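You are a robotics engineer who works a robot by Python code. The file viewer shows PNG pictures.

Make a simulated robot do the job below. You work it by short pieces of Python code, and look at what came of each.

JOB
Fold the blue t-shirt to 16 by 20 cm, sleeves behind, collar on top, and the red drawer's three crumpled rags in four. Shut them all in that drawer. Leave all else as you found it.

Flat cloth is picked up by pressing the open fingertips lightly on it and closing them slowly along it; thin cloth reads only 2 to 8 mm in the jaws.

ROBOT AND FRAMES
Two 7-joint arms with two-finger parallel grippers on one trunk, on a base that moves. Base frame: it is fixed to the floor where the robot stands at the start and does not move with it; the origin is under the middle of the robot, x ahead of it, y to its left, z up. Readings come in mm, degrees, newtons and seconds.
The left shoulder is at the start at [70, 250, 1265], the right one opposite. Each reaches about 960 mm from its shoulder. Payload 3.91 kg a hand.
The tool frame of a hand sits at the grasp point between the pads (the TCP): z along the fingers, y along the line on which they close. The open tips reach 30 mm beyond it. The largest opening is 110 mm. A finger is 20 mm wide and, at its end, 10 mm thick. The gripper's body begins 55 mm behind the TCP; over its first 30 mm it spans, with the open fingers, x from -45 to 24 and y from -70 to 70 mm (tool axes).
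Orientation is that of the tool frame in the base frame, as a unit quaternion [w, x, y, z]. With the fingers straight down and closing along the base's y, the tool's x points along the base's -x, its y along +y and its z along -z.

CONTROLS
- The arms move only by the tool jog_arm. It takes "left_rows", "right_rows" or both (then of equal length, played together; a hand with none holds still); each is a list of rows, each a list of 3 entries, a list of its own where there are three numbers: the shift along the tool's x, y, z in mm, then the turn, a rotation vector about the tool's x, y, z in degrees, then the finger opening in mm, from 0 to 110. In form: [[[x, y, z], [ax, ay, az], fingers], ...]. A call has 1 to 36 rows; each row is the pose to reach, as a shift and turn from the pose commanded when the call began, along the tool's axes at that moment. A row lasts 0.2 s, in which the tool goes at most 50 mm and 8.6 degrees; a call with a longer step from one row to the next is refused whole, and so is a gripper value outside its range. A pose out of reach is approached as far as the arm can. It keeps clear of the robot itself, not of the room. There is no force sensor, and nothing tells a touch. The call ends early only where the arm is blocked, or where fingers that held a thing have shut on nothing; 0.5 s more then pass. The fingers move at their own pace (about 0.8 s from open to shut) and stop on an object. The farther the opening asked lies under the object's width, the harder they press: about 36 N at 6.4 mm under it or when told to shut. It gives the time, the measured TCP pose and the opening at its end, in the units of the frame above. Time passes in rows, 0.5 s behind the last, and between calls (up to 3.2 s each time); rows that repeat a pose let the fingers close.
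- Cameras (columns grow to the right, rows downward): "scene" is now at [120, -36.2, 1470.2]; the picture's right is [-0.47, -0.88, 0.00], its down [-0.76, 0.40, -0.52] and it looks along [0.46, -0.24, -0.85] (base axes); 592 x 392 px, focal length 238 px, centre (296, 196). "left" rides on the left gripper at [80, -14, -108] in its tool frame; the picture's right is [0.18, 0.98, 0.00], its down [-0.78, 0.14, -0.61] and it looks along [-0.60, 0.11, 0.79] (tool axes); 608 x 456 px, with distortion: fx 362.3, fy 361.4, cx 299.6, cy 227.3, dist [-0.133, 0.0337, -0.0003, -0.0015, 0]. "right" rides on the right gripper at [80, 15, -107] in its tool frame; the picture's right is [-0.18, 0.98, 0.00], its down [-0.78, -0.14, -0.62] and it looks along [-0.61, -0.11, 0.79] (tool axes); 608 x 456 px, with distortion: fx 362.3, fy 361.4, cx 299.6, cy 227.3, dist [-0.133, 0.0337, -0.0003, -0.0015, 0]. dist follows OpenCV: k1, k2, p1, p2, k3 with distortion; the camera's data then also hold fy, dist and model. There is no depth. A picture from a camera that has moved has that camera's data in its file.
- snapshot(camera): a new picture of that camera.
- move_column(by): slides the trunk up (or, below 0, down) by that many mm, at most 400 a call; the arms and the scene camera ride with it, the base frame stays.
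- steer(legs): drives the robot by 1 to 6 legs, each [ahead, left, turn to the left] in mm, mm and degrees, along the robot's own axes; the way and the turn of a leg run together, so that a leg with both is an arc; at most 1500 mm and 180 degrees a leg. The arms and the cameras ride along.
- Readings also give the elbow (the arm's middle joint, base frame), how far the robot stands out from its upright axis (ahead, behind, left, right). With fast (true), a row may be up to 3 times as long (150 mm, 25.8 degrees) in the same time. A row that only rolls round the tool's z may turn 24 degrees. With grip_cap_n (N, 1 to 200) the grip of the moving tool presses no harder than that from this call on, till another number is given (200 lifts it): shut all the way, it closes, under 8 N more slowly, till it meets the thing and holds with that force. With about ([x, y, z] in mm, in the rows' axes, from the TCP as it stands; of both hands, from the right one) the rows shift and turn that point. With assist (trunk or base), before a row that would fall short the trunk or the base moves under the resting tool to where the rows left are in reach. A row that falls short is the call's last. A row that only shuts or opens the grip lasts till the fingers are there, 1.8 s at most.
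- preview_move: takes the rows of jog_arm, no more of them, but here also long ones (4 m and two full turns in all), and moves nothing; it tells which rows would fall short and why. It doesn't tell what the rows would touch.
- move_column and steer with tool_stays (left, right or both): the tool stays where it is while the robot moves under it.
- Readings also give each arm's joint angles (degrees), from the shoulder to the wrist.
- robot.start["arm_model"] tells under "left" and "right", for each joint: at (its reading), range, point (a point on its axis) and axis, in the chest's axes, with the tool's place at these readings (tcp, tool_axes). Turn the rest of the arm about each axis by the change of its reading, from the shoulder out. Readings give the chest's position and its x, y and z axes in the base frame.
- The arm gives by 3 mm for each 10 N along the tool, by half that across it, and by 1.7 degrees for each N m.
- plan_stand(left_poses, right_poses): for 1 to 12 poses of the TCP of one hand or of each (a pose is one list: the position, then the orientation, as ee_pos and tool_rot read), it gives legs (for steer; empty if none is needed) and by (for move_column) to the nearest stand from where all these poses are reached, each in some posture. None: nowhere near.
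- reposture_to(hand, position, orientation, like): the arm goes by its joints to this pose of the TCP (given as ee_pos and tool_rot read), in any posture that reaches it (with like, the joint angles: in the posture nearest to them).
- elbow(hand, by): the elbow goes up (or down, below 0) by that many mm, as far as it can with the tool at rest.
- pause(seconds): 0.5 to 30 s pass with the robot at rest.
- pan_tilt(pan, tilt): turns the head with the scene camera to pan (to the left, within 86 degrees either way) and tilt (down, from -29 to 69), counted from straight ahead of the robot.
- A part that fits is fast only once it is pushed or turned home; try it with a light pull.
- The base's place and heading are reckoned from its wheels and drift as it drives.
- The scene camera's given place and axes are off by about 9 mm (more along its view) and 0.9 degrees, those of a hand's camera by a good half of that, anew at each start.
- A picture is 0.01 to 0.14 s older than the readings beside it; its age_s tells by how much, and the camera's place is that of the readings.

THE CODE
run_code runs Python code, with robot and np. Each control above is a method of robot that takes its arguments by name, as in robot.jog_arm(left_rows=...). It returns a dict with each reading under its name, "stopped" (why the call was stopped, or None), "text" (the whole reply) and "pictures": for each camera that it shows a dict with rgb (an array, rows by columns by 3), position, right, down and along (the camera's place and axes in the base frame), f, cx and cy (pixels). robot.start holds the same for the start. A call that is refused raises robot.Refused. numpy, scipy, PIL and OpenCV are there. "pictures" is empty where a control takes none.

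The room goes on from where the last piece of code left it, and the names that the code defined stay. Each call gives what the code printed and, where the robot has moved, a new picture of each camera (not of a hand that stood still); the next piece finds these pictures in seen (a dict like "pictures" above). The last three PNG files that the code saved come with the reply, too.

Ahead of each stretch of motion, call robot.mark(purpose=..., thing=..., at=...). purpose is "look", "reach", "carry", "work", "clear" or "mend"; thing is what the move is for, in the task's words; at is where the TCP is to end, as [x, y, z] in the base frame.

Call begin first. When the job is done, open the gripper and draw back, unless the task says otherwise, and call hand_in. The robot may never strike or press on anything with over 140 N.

Request:
begin()

```text
The code runs in /workdir/runs/start0.
time_s: 0.0
left_ee_pos: [423.5, 41.4, 815.9]
left_tool_rot: [0.002, 0.0, 1.0, -0.002]
left_finger_gap: 110.0
left_joint angles: [36.4, 23.2, -70.1, 108.6, 42.1, -98.1, 72.6]
left_elbow: [297.9, 389.9, 968.2]
right_ee_pos: [323.4, -278.3, 776.8]
right_tool_rot: [0.0, 0.0, 1.0, -0.005]
right_finger_gap: 110.0
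right_joint angles: [5.2, 55.4, -48.0, 125.3, 37.9, -83.4, 55.8]
right_elbow: [104.9, -570.7, 1028.1]
trunk travel left (down, up): [-700.0, 240.0]
robot x, y, heading: [-0.3, 1.4, 0.1]
stands out: [470.0, 290.0, 460.0, 650.0]
chest position: [3.2, -1.1, 1265.1]
chest axes: [[1.0, 0.0, -0.0025], [0.0, 1.0, 0.0009], [0.0025, -0.0009, 1.0]]
head pan, tilt: [-27.8, 58.5]
at 0 s; pictures: scene, right, left
```

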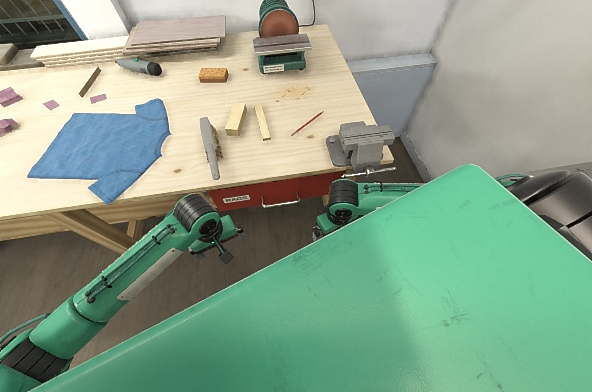

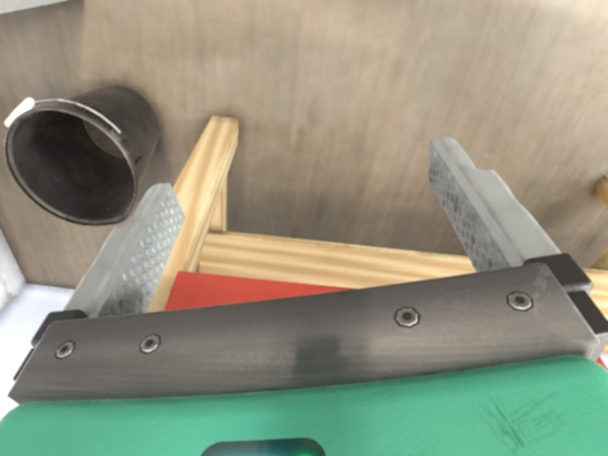

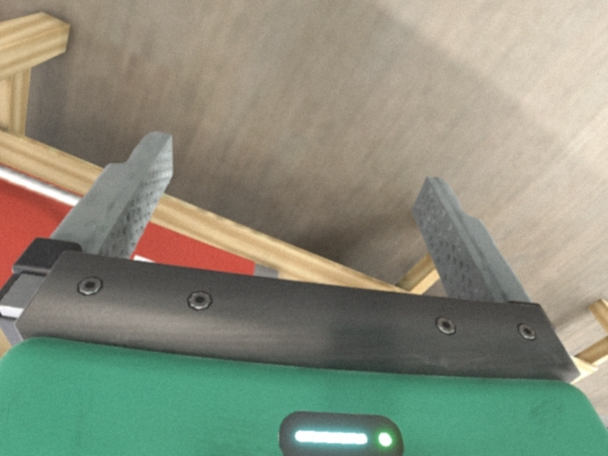

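```python
import numpy as np, cv2
from PIL import Image
s=robot.start
for k,v in s.items():
    if k not in('pictures','text'): print(k,v)
for k,p in s['pictures'].items():
    print(k,{a:b for a,b in p.items() if a!='rgb'})
im=Image.fromarray(s['pictures']['scene']['rgb']); im.resize((im.width*3,im.height*3),Image.LANCZOS).save('a.png')
print([m for m in dir(robot) if not m.startswith('_')])
```

```text
stopped None
time_s 0.0
left_ee_pos [423.5, 41.4, 815.9]
left_tool_rot [0.002, 0.0, 1.0, -0.002]
left_finger_gap 110.0
left_joint angles [36.4, 23.2, -70.1, 108.6, 42.1, -98.1, 72.6]
left_elbow [297.9, 389.9, 968.2]
right_ee_pos [323.4, -278.3, 776.8]
right_tool_rot [0.0, 0.0, 1.0, -0.005]
right_finger_gap 110.0
right_joint angles [5.2, 55.4, -48.0, 125.3, 37.9, -83.4, 55.8]
right_elbow [104.9, -570.7, 1028.1]
trunk travel left (down, up) [-700.0, 240.0]
robot x, y, heading [-0.3, 1.4, 0.1]
stands out [470.0, 290.0, 460.0, 650.0]
chest position [3.2, -1.1, 1265.1]
chest axes [[1.0, 0.0, -0.0025], [0.0, 1.0, 0.0009], [0.0025, -0.0009, 1.0]]
head pan, tilt [-27.8, 58.5]
arm_model {'left': {'at': [36.44, 23.21, -70.06, 108.63, 42.13, -98.09, 72.64], 'range': [[-66.0, 170.0], [-23.0, 147.0], [-147.0, 147.0], [2.0, 144.0], [-164.0, 164.0], [-115.0, 115.0], [-172.0, 172.0]], 'point': [[66.8, 175.5, 0.3], [66.8, 251.1, 0.3], [132.6, 298.4, -88.3], [295.8, 391.2, -296.9], [344.1, 281.3, -294.1], [418.0, 43.7, -257.0], [418.4, 43.5, -312.0]], 'axis': [[0.0, -1.0, 0.0009], [0.803, 0.0005, 0.596], [-0.5478, -0.3935, 0.7383], [-0.6747, -0.314, -0.6679], [-0.2937, 0.9445, -0.1473], [-0.9546, -0.2977, -0.0059], [-0.0077, 0.0047, 1.0]], 'slides': [False, False, False, False, False, False, False], 'tcp': [419.5, 42.8, -447.0], 'tool_axes': [[-1.0, 0.0007, -0.0077], [0.0007, 1.0, -0.0046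], [0.0077, -0.0047, -1.0]]}, 'right': {'at': [5.21, 55.43, -48.02, 125.35, 37.91, -83.38, 55.82], 'range': [[-66.0, 170.0], [-23.0, 147.0], [-147.0, 147.0], [2.0, 144.0], [-164.0, 164.0], [-115.0, 115.0], [-172.0, 172.0]], 'point': [[66.8, -173.3, 0.7], [66.8, -248.9, 0.7], [73.2, -347.7, -67.0], [102.4, -570.0, -235.9], [177.9, -481.4, -265.7], [318.6, -275.0, -295.9], [318.9, -275.6, -350.9]], 'axis': [[0.0, -1.0, 0.0009], [-0.9956, -0.0001, -0.0932], [0.0529, -0.8239, -0.5642], [0.6888, -0.379, 0.618], [0.5591, 0.8203, -0.1201], [0.827, -0.5622, 0.0102], [0.0057, -0.0097, -0.9999]], 'slides': [False, False, False, False, False, False, False], 'tcp': [319.6, -276.9, -485.9], 'tool_axes': [[-1.0, 0.0006, -0.0057], [0.0006, 1.0, -0.0097], [0.0057, -0.0097, -0.9999]]}}
scene {'position': array([ 120. ,  -36.2, 1470.2]), 'right': array([-4.662e-01, -8.847e-01,  4.000e-04]), 'down': array([-0.7556,  0.3979, -0.5203]), 'along': array([ 0.4601, -0.2428, -0.854 ]), 'f': 238.1, 'cx': 296.0, 'cy': 196.0, 'age_s': 0.026}
right {'position': array([ 242.8, -263.2,  884.3]), 'right': array([ 0.1786,  0.9839, -0.0068]), 'down': array([ 0.7749, -0.1364,  0.6172]), 'along': array([ 0.6063, -0.1155, -0.7868]), 'f': 362.3, 'cx': 299.6, 'cy': 227.3, 'fy': 361.4, 'dist': array([-0.133 ,  0.0337, -0.0003, -0.0015,  0.    ]), 'model': 'radial', 'age_s': 0.024}
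left {'position': array([343.2,  26.8, 922.8]), 'right': array([-0.1775,  0.9841, -0.0023]), 'down': array([0.7741, 0.1411, 0.6171]), 'along': array([ 0.6077,  0.1078, -0.7868]), 'f': 362.3, 'cx': 299.6, 'cy': 227.3, 'fy': 361.4, 'dist': array([-0.133 ,  0.0337, -0.0003, -0.0015,  0.    ]), 'model': 'radial', 'age_s': 0.035}
['Refused', 'start']
at 0 s; pictures: a.png
```

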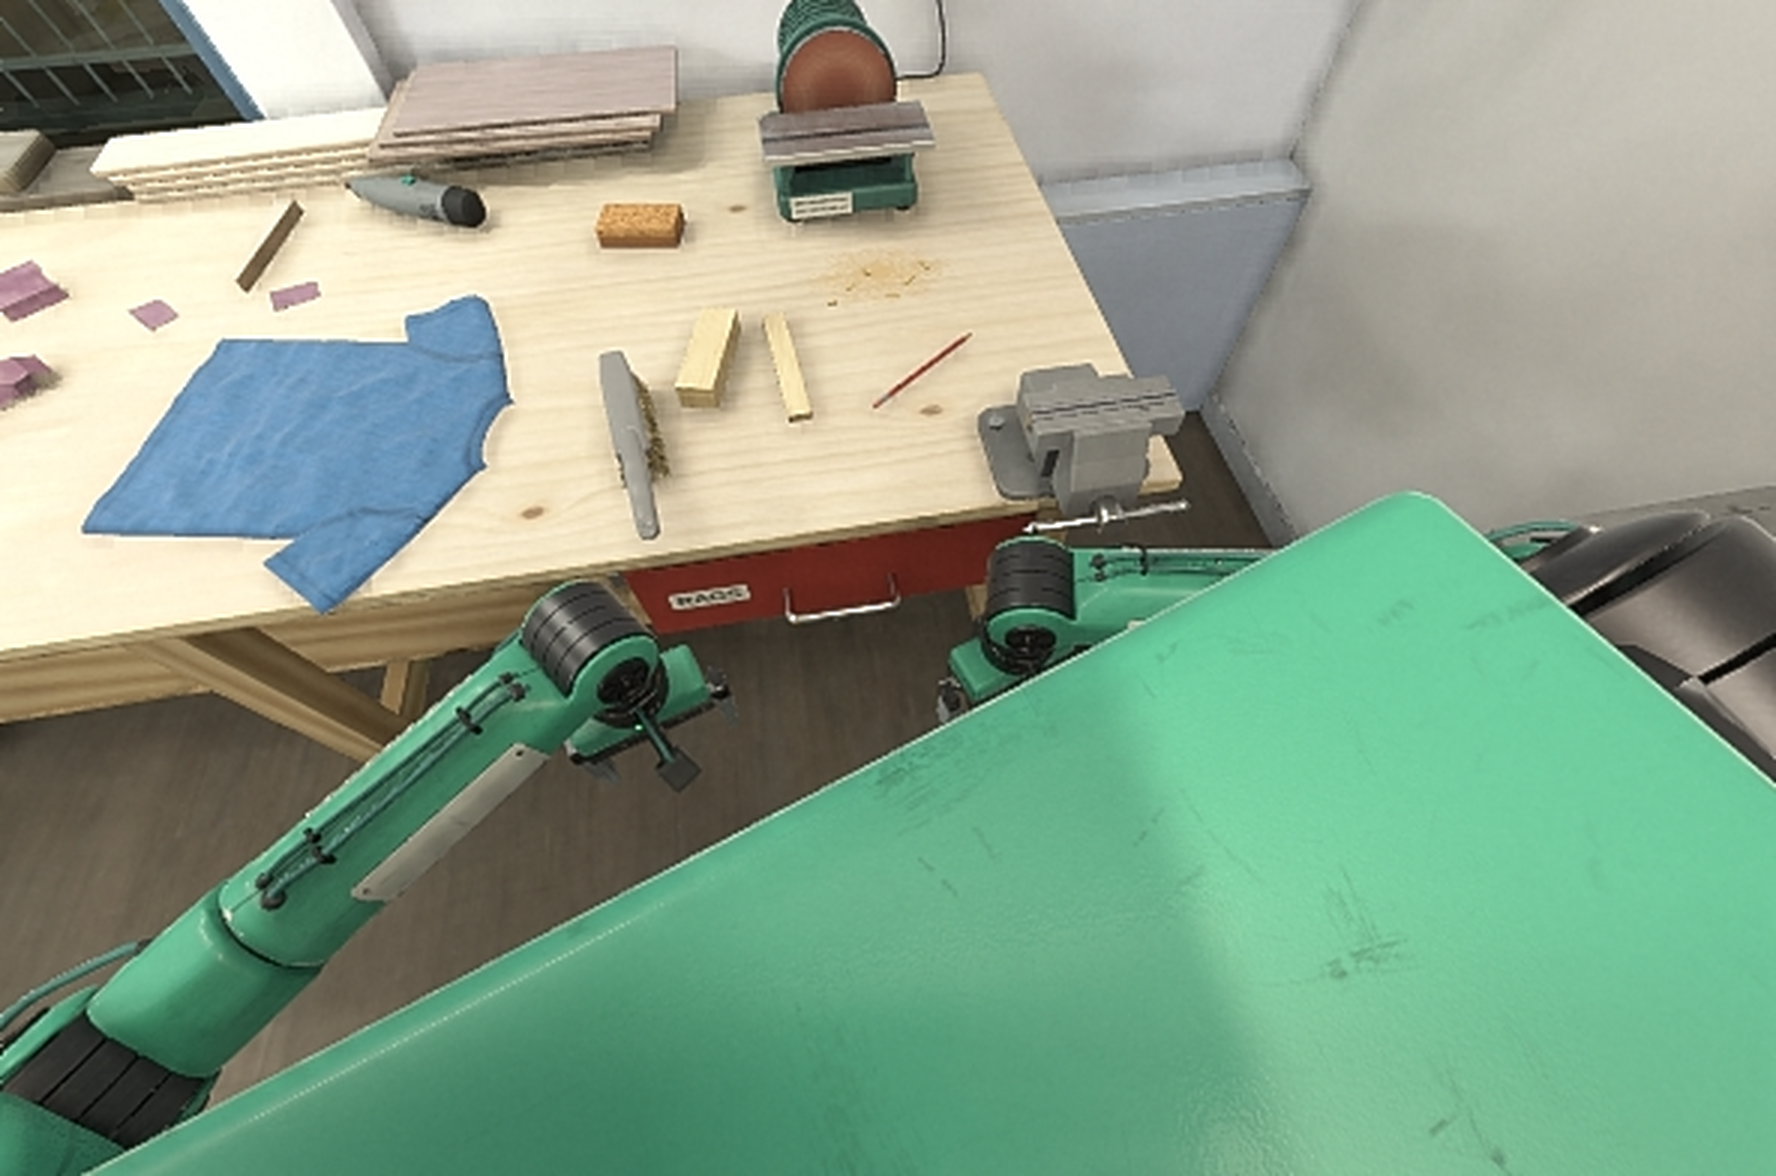

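```python
from scipy.spatial.transform import Rotation as Rot, Slerp
np.set_printoptions(precision=1,suppress=True,linewidth=150)
def ray(p,u,v):
    if 'dist' in p:
        K=np.array([[p['f'],0,p['cx']],[0,p['fy'],p['cy']],[0,0,1.]])
        x,y=cv2.undistortPointsIter(np.array([[[u,v]]],float),K,np.array(p['dist'],float),None,None,(cv2.TERM_CRITERIA_COUNT|cv2.TERM_CRITERIA_EPS,50,1e-9))[0,0]
    else:
        x=(u-p['cx'])/p['f']; y=(v-p['cy'])/p['f']
    d=np.array(p['along'])+x*np.array(p['right'])+y*np.array(p['down'])
    return np.array(p['position'],float),d/np.linalg.norm(d)
def onz(p,u,v,z):
    o,d=ray(p,u,v); return o+d*(z-o[2])/d[2]
def proj(p,X):
    X=np.atleast_2d(np.array(X,float))-np.array(p['position'])
    z=X@np.array(p['along']); x=X@np.array(p['right'])/z; y=X@np.array(p['down'])/z
    if 'dist' in p:
        k1,k2,p1,p2,k3=p['dist']; r2=x*x+y*y; f=1+k1*r2+k2*r2*r2
        xd=x*f+2*p1*x*y+p2*(r2+2*x*x); yd=y*f+p1*(r2+2*y*y)+2*p2*x*y
        uv=np.c_[p['f']*xd+p['cx'],p['fy']*yd+p['cy']]
        uv[(z<=1)|(r2>2.2)]=-1e4
        return uv
    uv=np.c_[p['f']*x+p['cx'],p['f']*y+p['cy']]; uv[z<=1]=-1e4
    return uv
def tri(obs):
    A=np.zeros((3,3));b=np.zeros(3);rs=[]
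    for p,u,v in obs:
        o,d=ray(p,u,v);M=np.eye(3)-np.outer(d,d);A+=M;b+=M@o;rs.append((o,M))
    X=np.linalg.solve(A,b)
    return X,[round(float(np.linalg.norm(M@(X-o))),1) for o,M in rs]
def crop(p,box=None,k=3,name='a.png'):
    im=Image.fromarray(p['rgb'])
    if box: im=im.crop(box)
    im.resize((int(im.width*k),int(im.height*k)),Image.LANCZOS).save(name)
S0=robot.start['pictures']['scene']
robot.mark(purpose="look",thing="blue t-shirt and the bench",at=[423.5,41.4,815.9])
r=robot.pan_tilt(pan=12,tilt=45)
print(r['text'])
S1=robot.snapshot(camera='scene')['pictures']['scene']
crop(S1)
```

```text
time_s: 1.5
left_ee_pos: [423.4, 41.1, 816.2]
left_tool_rot: [0.001, 0.0, 1.0, -0.001]
left_finger_gap: 110.0
left_joint angles: [36.5, 23.1, -70.1, 108.6, 42.2, -98.2, 72.7]
left_elbow: [298.9, 390.1, 968.0]
right_ee_pos: [323.4, -278.5, 776.9]
right_tool_rot: [0.0, 0.0, 1.0, -0.004]
right_finger_gap: 110.0
right_joint angles: [5.2, 55.5, -48.0, 125.3, 38.0, -83.3, 55.8]
right_elbow: [104.9, -571.0, 1029.0]
trunk travel left (down, up): [-700.0, 240.0]
robot x, y, heading: [-0.3, 1.4, 0.1]
stands out: [470.0, 290.0, 460.0, 650.0]
chest position: [3.2, -1.1, 1265.1]
chest axes: [[1.0, 0.0, -0.0025], [0.0, 1.0, 0.0009], [0.0025, -0.0009, 1.0]]
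head pan, tilt: [12.0, 45.0]
at 1 s; pictures: scene, a.png
```

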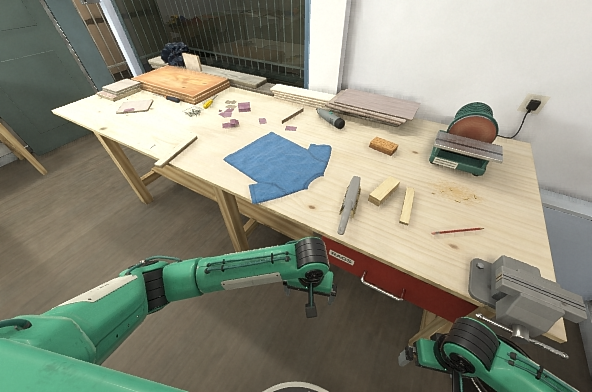

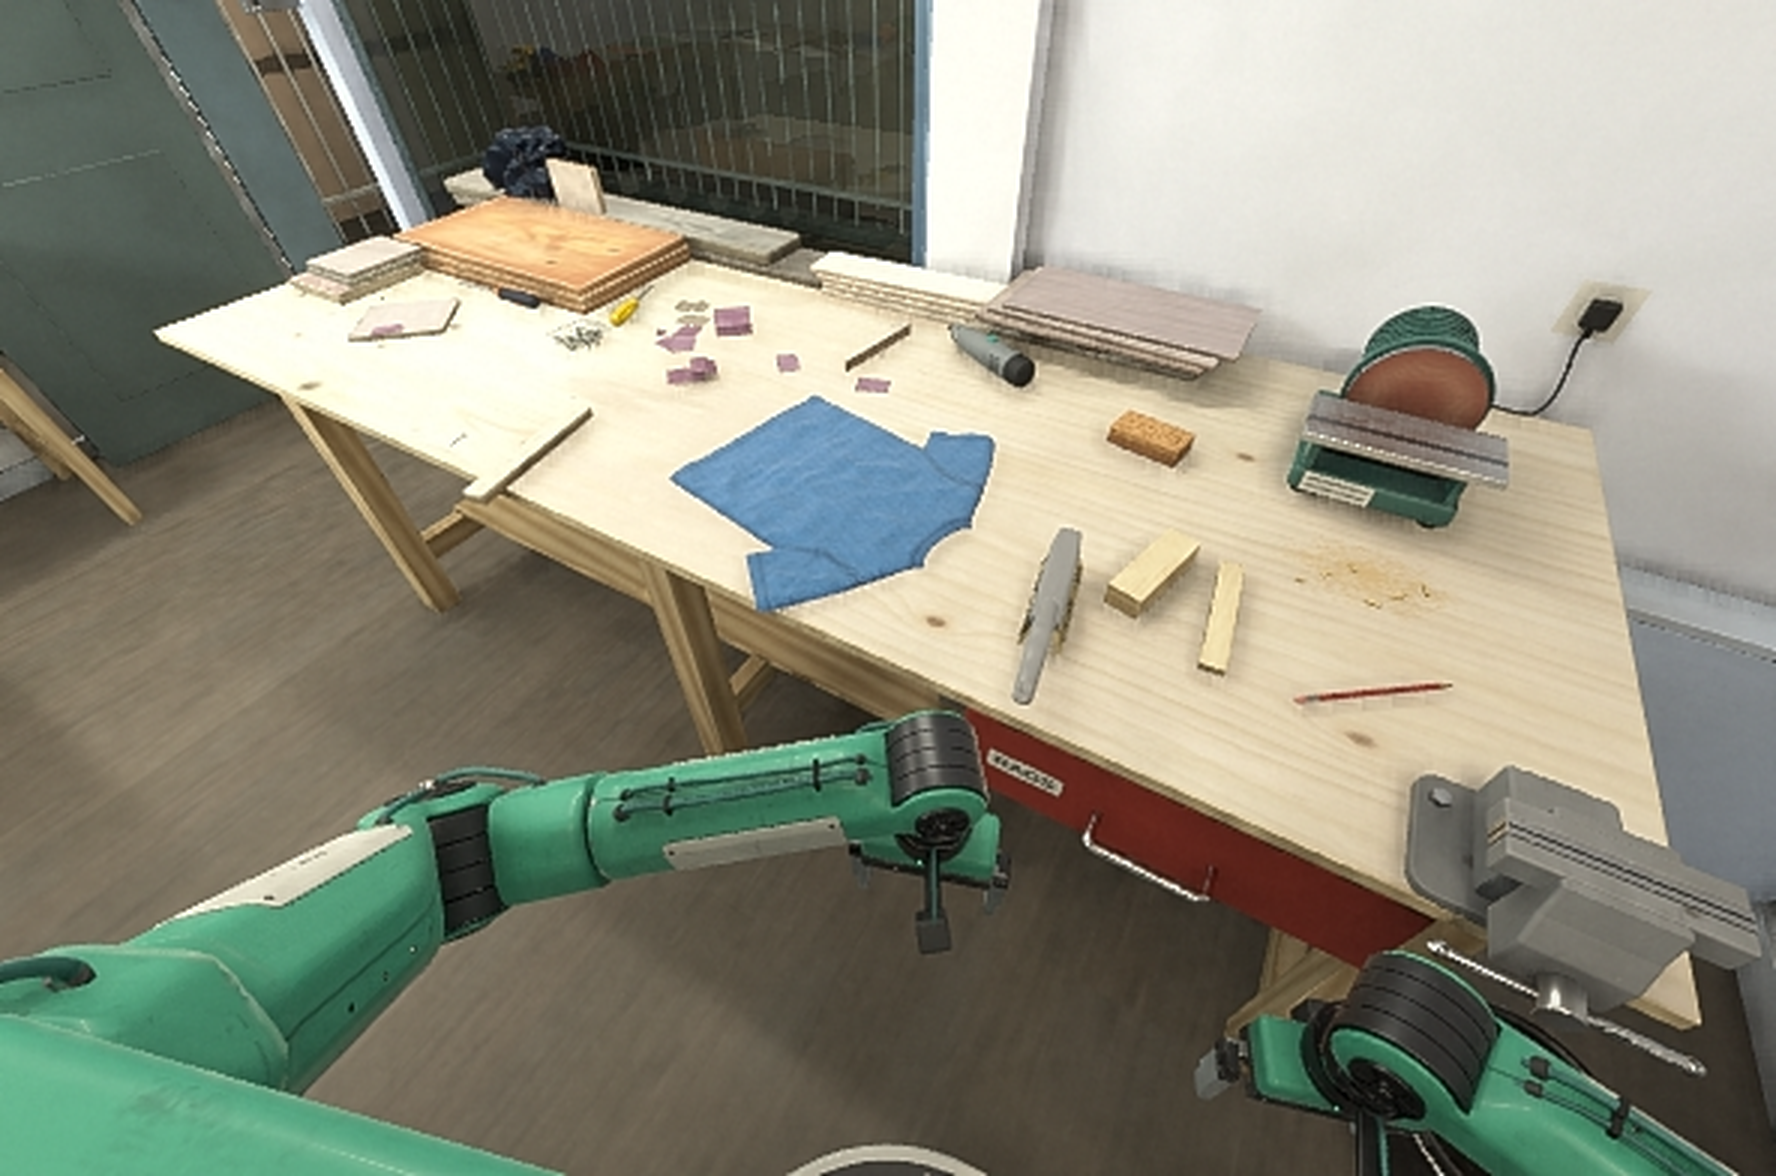

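```python
print({a:b for a,b in S1.items() if a!='rgb'})
pts={'knot1':((533,513),(935,622)),'knot2':((931,410),(1360,739)),'knot3':((737,208),(1246,456)),'hemL':((83,530),(671,479)),'hemR':((219,340),(817,396)),'sleeve':((323,613),(759,612)),'corner':((980,73),(1592,430)),'handleL':((790,620),(1087,843)),'handleR':((898,603),(1204,899)),'pencil':((971,335),(1452,686))}
for k,(a,b) in pts.items():
    print(k,*tri([(S0,a[0]/3,a[1]/3),(S1,b[0]/3,b[1]/3)]))
```

```text
{'position': array([ 142.1,   17.5, 1489.8]), 'right': array([ 0.2, -1. , -0. ]), 'down': array([-0.7, -0.1, -0.7]), 'along': array([ 0.7,  0.1, -0.7]), 'f': 238.1, 'cx': 296.0, 'cy': 196.0, 'age_s': 0.048}
knot1 [721.1  84.1 848.3] [1.1, 1.1]
knot2 [ 626.9 -359.2  878.7] [0.3, 0.3]
knot3 [1110.9 -312.9  878.6] [3.6, 3.6]
hemL [930.  521.1 843.3] [1.4, 1.4]
hemR [1070.6  328.4  922.7] [4.6, 4.6]
sleeve [682.4 292.7 860.3] [1.2, 1.2]
corner [1192.3 -767.1  931.3] [4.2, 4.2]
handleL [ 558.5 -129.3  688.3] [1.6, 1.6]
handleR [ 551.3 -279.4  621.3] [1.7, 1.7]
pencil [ 695.  -451.7  900.8] [1.8, 1.8]
at 1 s; pictures: none, as the robot has not moved
```

```python
np.set_printoptions(precision=3,suppress=True,linewidth=150)
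robot.mark(purpose="look",thing="bench, blue t-shirt and red drawer",at=[423.5,41.4,1016])
r=robot.move_column(by=200)
print(r['text'])
S2=robot.snapshot(camera='scene')['pictures']['scene']
print({a:b for a,b in S2.items() if a!='rgb'})
crop(S2)
```

```text
time_s: 4.5
left_ee_pos: [424.1, 41.0, 1014.9]
left_tool_rot: [0.001, 0.0, 1.0, -0.001]
left_finger_gap: 110.0
left_joint angles: [36.4, 23.2, -70.1, 108.6, 42.1, -98.1, 72.7]
left_elbow: [298.0, 390.1, 1167.1]
right_ee_pos: [323.6, -278.2, 976.0]
right_tool_rot: [0.0, 0.0, 1.0, -0.004]
right_finger_gap: 110.0
right_joint angles: [5.2, 55.5, -48.2, 125.3, 38.0, -83.3, 55.9]
right_elbow: [104.9, -570.9, 1228.9]
trunk travel left (down, up): [-900.0, 40.0]
robot x, y, heading: [-0.3, 1.4, 0.1]
stands out: [470.0, 290.0, 460.0, 650.0]
chest position: [3.8, -1.5, 1465.1]
chest axes: [[1.0, 0.0, -0.0027], [0.0, 1.0, 0.001], [0.0027, -0.001, 1.0]]
head pan, tilt: [12.0, 45.0]
{'position': array([ 143. ,   17.3, 1689.6]), 'right': array([ 0.208, -0.978, -0.002]), 'down': array([-0.693, -0.146, -0.706]), 'along': array([ 0.69 ,  0.148, -0.708]), 'f': 238.1, 'cx': 296.0, 'cy': 196.0, 'age_s': 0.027}
at 4 s; pictures: scene, right, left, a.png
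```

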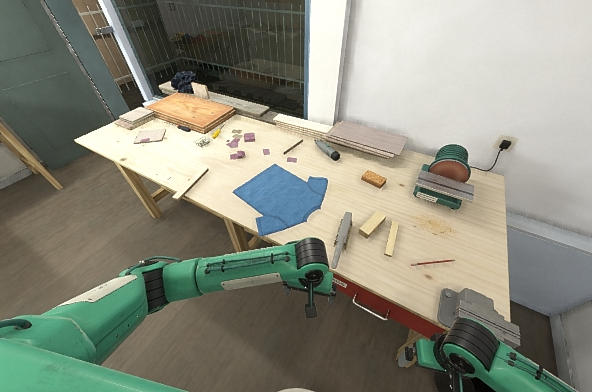

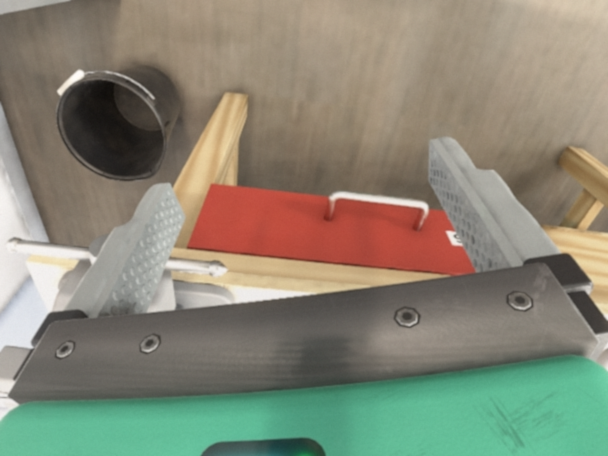

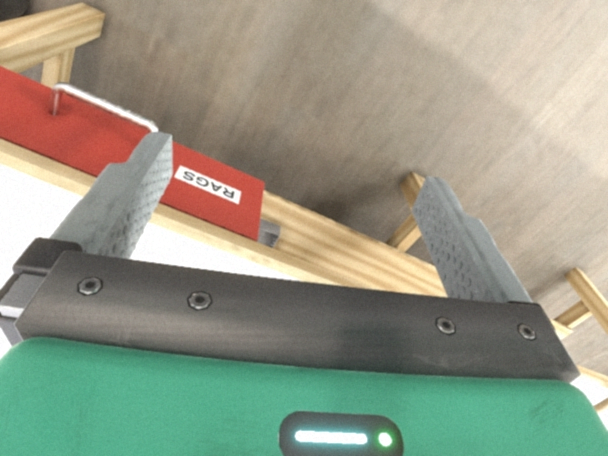

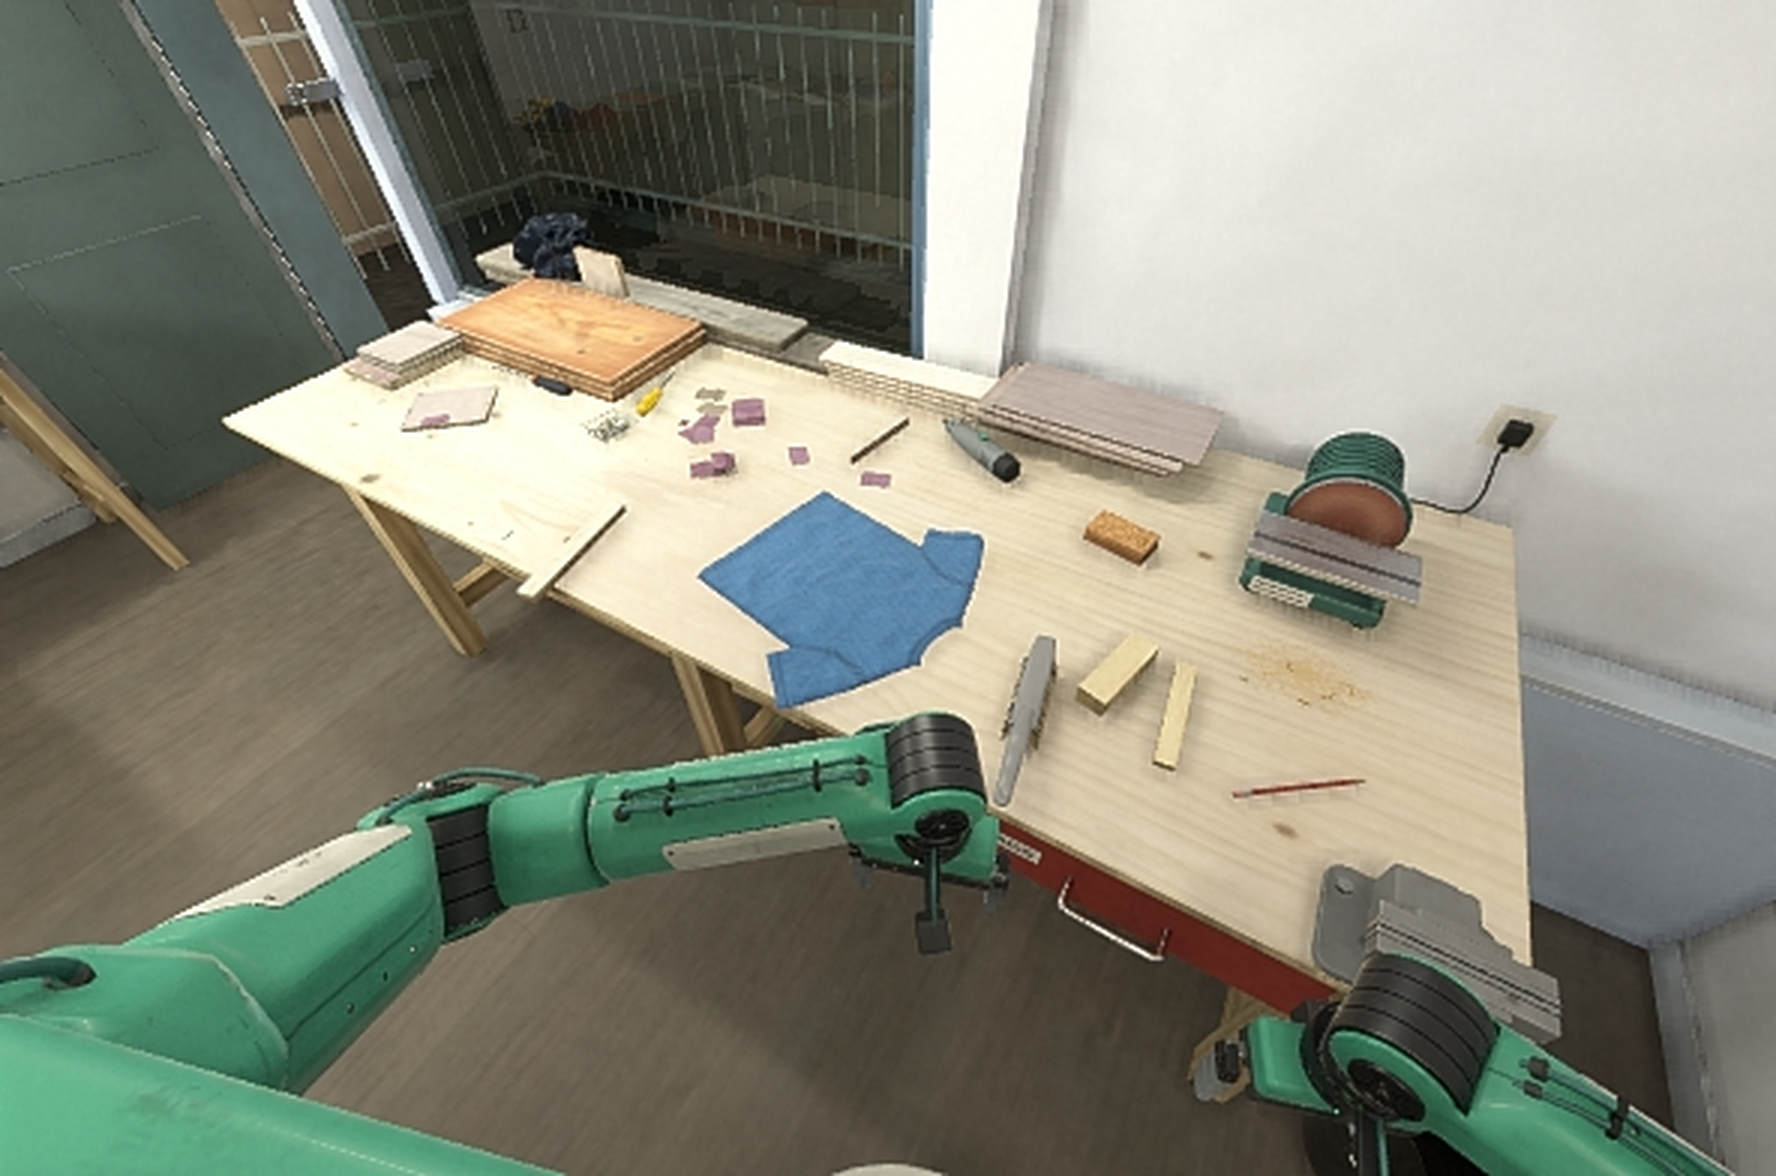

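```python
R2=seen['right'];L2=seen['left']
pts={'knot2':((1360,739),(1285,830)),'knot3':((1246,456),(1205,555)),'hemL':((671,479),(698,576)),'hemR':((817,396),(825,491)),'sleeve':((759,612),(778,709)),'corner':((1592,430),(1512,526)),'handleL':((1087,843),(1062,905)),'handleR':((1204,899),(1160,959)),'pencil':((1452,686),(1365,781)),'farcorner':((155,331),(222,419)),'knot4':((309,385),(369,479))}
for k,(a,b) in pts.items():
    print(k,*tri([(S1,a[0]/3,a[1]/3),(S2,b[0]/3,b[1]/3)]))
def ortho(p,x0,x1,y0,y1,z,s=1.0):
    # picture: up=+x, left=+y
    xs=np.arange(x1,x0,-1/s); ys=np.arange(y1,y0,-1/s)
    Y,X=np.meshgrid(ys,xs)
    uv=proj(p,np.c_[X.ravel(),Y.ravel(),np.full(X.size,z)]).astype(np.float32)
    return cv2.remap(p['rgb'],uv[:,0].reshape(X.shape),uv[:,1].reshape(X.shape),cv2.INTER_CUBIC)
def grid(im,x0,x1,y0,y1,s,step=100):
    im=im.copy(); ov=im.copy()
    for x in np.arange(np.ceil(x0/step)*step,x1,step):
        v=int(round((x1-x)*s)); cv2.line(ov,(0,v),(im.shape[1],v),(0,0,0),1)
    for y in np.arange(np.ceil(y0/step)*step,y1,step):
        u=int(round((y1-y)*s)); cv2.line(ov,(u,0),(u,im.shape[0]),(0,0,0),1)
    im=cv2.addWeighted(im,0.75,ov,0.25,0)
    for x in np.arange(np.ceil(x0/step)*step,x1,step):
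        v=int(round((x1-x)*s)); cv2.putText(im,str(int(x)),(2,v-2),0,0.45,(255,0,0),1)
    for y in np.arange(np.ceil(y0/step)*step,y1,step):
        u=int(round((y1-y)*s)); cv2.putText(im,str(int(y)),(u+2,12),0,0.45,(255,0,0),1)
    return im
import itertools
for z in range(840,900,5):
    a=cv2.cvtColor(ortho(S1,750,1100,-400,600,z,.5),cv2.COLOR_RGB2GRAY).astype(float);b=cv2.cvtColor(ortho(S2,750,1100,-400,600,z,.5),cv2.COLOR_RGB2GRAY).astype(float)
    print(z,np.corrcoef(a.ravel(),b.ravel())[0,1].round(4),end='; ')
box=(200,1700,-900,1100)
Image.fromarray(grid(ortho(S2,*box,865,.8),*box,.8)).save('a.png')
```

```text
knot2 [ 646.029 -374.432  854.801] [0.3, 0.3]
knot3 [1129.447 -320.44   870.874] [0.4, 0.4]
hemL [916.286 509.724 856.626] [1.1, 1.1]
hemR [1175.726  360.39   864.179] [0.4, 0.4]
sleeve [686.712 293.24  857.256] [0.6, 0.6]
corner [1328.985 -867.457  864.167] [1.8, 1.8]
handleL [ 603.85  -146.655  603.86 ] [1.0, 1.0]
handleR [ 543.241 -274.85   640.482] [1.2, 1.2]
pencil [ 731.383 -482.235  864.604] [0.2, 0.2]
farcorner [1171.1   1722.695  848.76 ] [0.5, 0.5]
knot4 [1030.587 1230.836  864.208] [0.5, 0.5]
840 0.9323; 845 0.943; 850 0.9533; 855 0.9621; 860 0.9684; 865 0.9713; 870 0.9697; 875 0.9634; 880 0.9534; 885 0.9403; 890 0.9251; 895 0.9098;
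at 4 s; pictures: a.png
```

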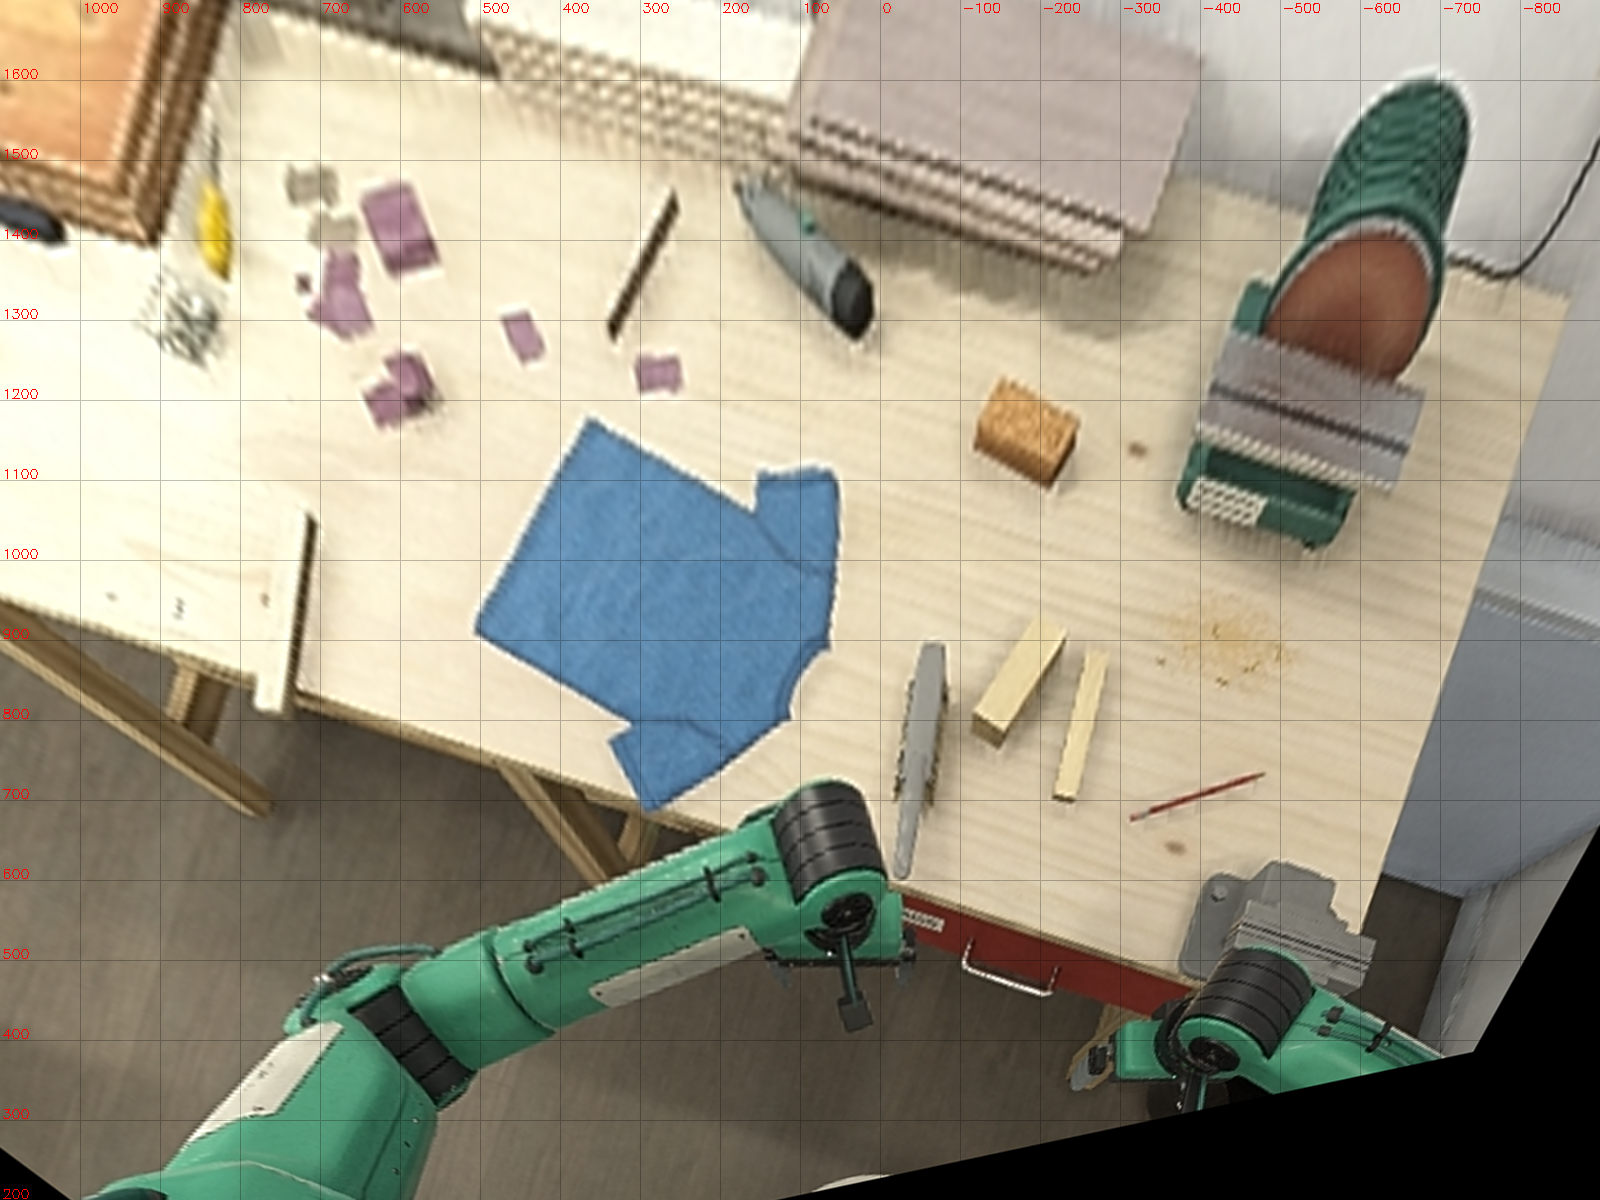

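```python
np.set_printoptions(precision=1,suppress=True,linewidth=150)
R0=robot.start['pictures']['right'];L0=robot.start['pictures']['left']
print('handle right end',tri([(R2,335,194),(L2,58,87),(S0,898/3,603/3),(S1,1204/3,899/3),(S2,1160/3,959/3)]))
print('handle left end',tri([(R2,426,206),(L2,156,127),(S0,790/3,620/3),(S1,1087/3,843/3),(S2,1062/3,905/3)]))
print('post right root',tri([(R2,328,219),(L2,54,115),(S0,893/3,575/3),(S1,1212/3,868/3),(S2,1166/3,929/3)]))
print('drawer bottom right',tri([(R2,211,184),(R0,179,272),(S0,985/3,585/3)]))
print('drawer bottom right',tri([(R2,211,184),(R0,179,272)]))
print('drawer bottom left',tri([(L2,265,182),(L0,255,262),(S0,660/3,633/3)]))
print('drawer top left',tri([(L2,257,240),(S0,622/3,573/3),(S1,965/3,708/3)]))
print('feet',onz(L2,412,172,0),onz(L2,425,178,0),onz(R2,570,147,0),onz(R2,226,93,0),onz(R2,247,95,0),onz(L2,578,267,0),onz(S1,445/3,612/3,0))
print('bin',onz(R2,130,70,0))
for z in (150,250,350): print('base front',onz(S1,890/3,1147/3,z))
print('base front tri',tri([(S1,890/3,1147/3),(S2,890/3,1165/3)]))
crop(R2,None,2,'a.png');crop(L2,None,2,'b.png')
```

```text
handle right end (array([ 532.8, -269.4,  652.1]), [7.8, 4.3, 1.1, 5.1, 5.6])
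handle left end (array([ 576.6, -136.7,  649.2]), [5.7, 7.4, 4.1, 3.5, 8.0])
post right root (array([ 576.4, -284.2,  648.2]), [6.0, 4.8, 1.8, 3.5, 4.8])
drawer bottom right (array([ 532.5, -454. ,  566.7]), [16.6, 16.6, 32.6])
drawer bottom right (array([ 513.2, -459.6,  586.8]), [0.7, 0.7])
drawer bottom left (array([680.3,  26.6, 576.2]), [4.4, 1.0, 5.2])
drawer top left (array([702.4,  31.2, 709.8]), [7.6, 4.1, 3.6])
feet [889.8 530.8   0. ] [904. 587.   0.] [891.  563.3   0. ] [ 532.9 -546.7    0. ] [ 550.9 -486.1    0. ] [1208.2 1515.7    0. ] [1238.9 1545.1    0. ]
bin [ 406.6 -808.4    0. ]
base front [300.2  50.  150. ]
base front [288.4  47.6 250. ]
base front [276.6  45.1 350. ]
base front tri (array([305.1,  50.8, 108.8]), [0.2, 0.2])
at 4 s; pictures: a.png, b.png
```

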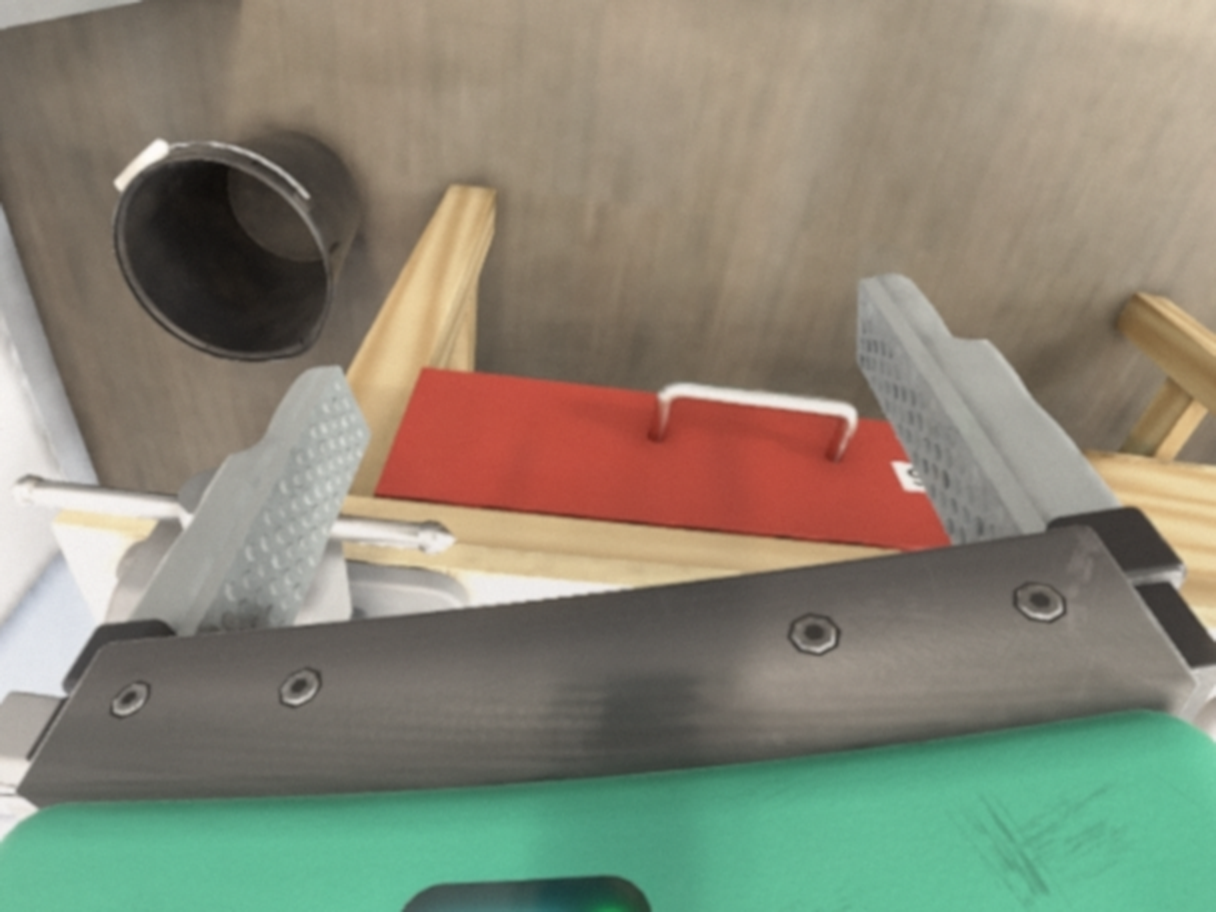

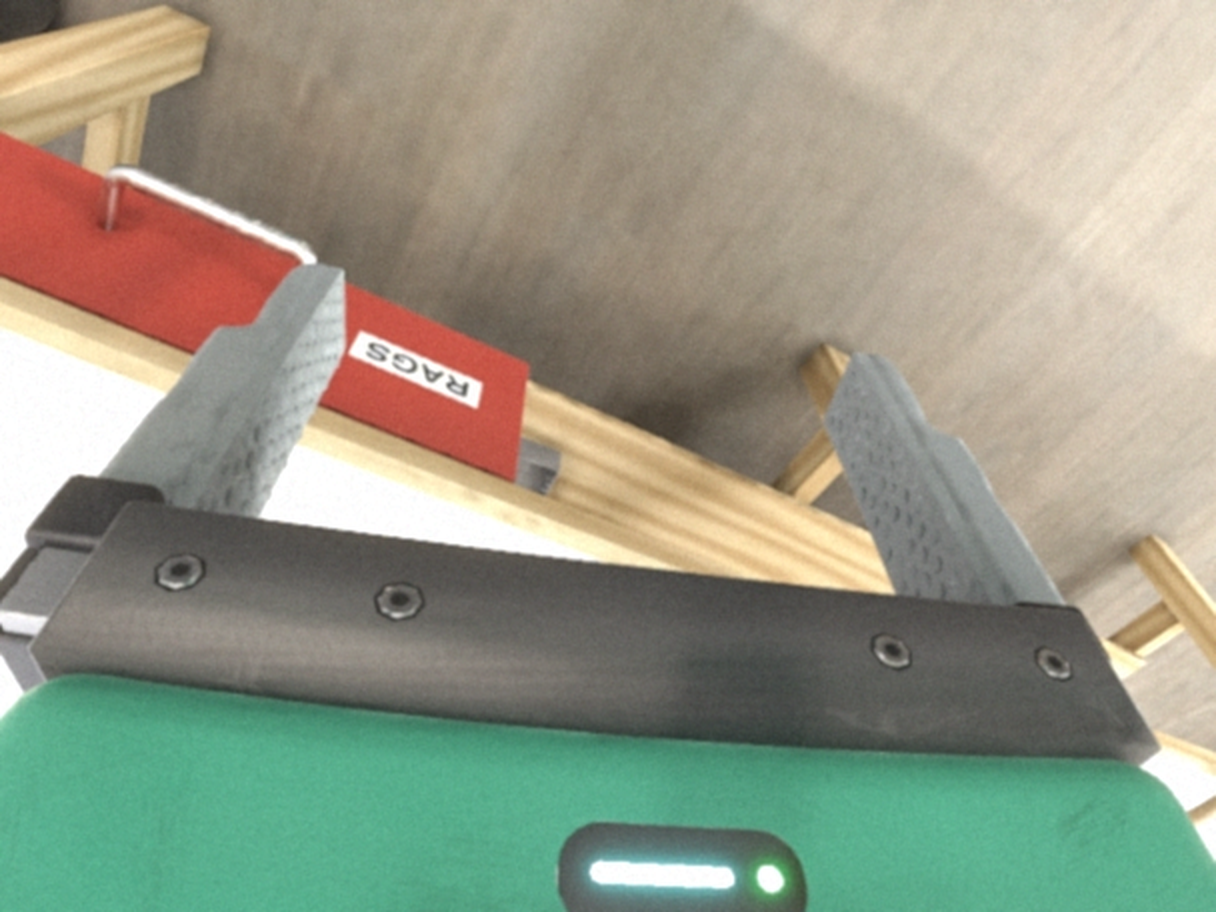

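```python
def arc(dx,dy,dth,h):
    c,s=np.cos(np.radians(h)),np.sin(np.radians(h))
    d=np.array([c*dx+s*dy,-s*dx+c*dy]); t=np.radians(dth)
    V=np.eye(2) if abs(t)<1e-6 else np.array([[np.sin(t)/t,-(1-np.cos(t))/t],[(1-np.cos(t))/t,np.sin(t)/t]])
    v=np.linalg.solve(V,d); return [float(v[0]),float(v[1]),float(dth)]
leg=arc(462,530,-28,0.1);print(leg)
robot.mark(purpose="reach",thing="blue t-shirt",at=[855,368,1015])
r=robot.steer(legs=[leg]);print(r['text'])
r=robot.pan_tilt(pan=0,tilt=62)
S3=robot.snapshot(camera='scene')['pictures']['scene']
crop(S3)
box=(500,1400,-300,900)
Image.fromarray(grid(ortho(S3,*box,865,1.2),*box,1.2)).save('b.png')
```

```text
[324.3682653824643, 631.7326189367611, -28.0]
time_s: 8.6
left_ee_pos: [851.5, 363.9, 1015.9]
left_tool_rot: [0.001, 0.244, 0.97, -0.001]
left_finger_gap: 110.0
left_joint angles: [36.4, 23.2, -70.1, 108.7, 42.2, -98.2, 72.7]
left_elbow: [907.2, 731.0, 1168.1]
right_ee_pos: [612.5, 129.6, 976.7]
right_tool_rot: [-0.001, 0.244, 0.97, -0.003]
right_finger_gap: 110.0
right_joint angles: [5.3, 55.5, -48.1, 125.4, 38.0, -83.3, 55.9]
right_elbow: [281.9, -25.0, 1229.1]
trunk travel left (down, up): [-900.0, 40.0]
robot x, y, heading: [463.1, 527.4, -28.2]
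stands out: [470.0, 290.0, 460.0, 650.0]
chest position: [461.1, 524.7, 1464.8]
chest axes: [[0.8813, -0.4726, -0.0021], [0.4726, 0.8813, 0.0018], [0.001, -0.0026, 1.0]]
head pan, tilt: [12.0, 45.0]
at 10 s; pictures: scene, right, left, a.png, b.png
```

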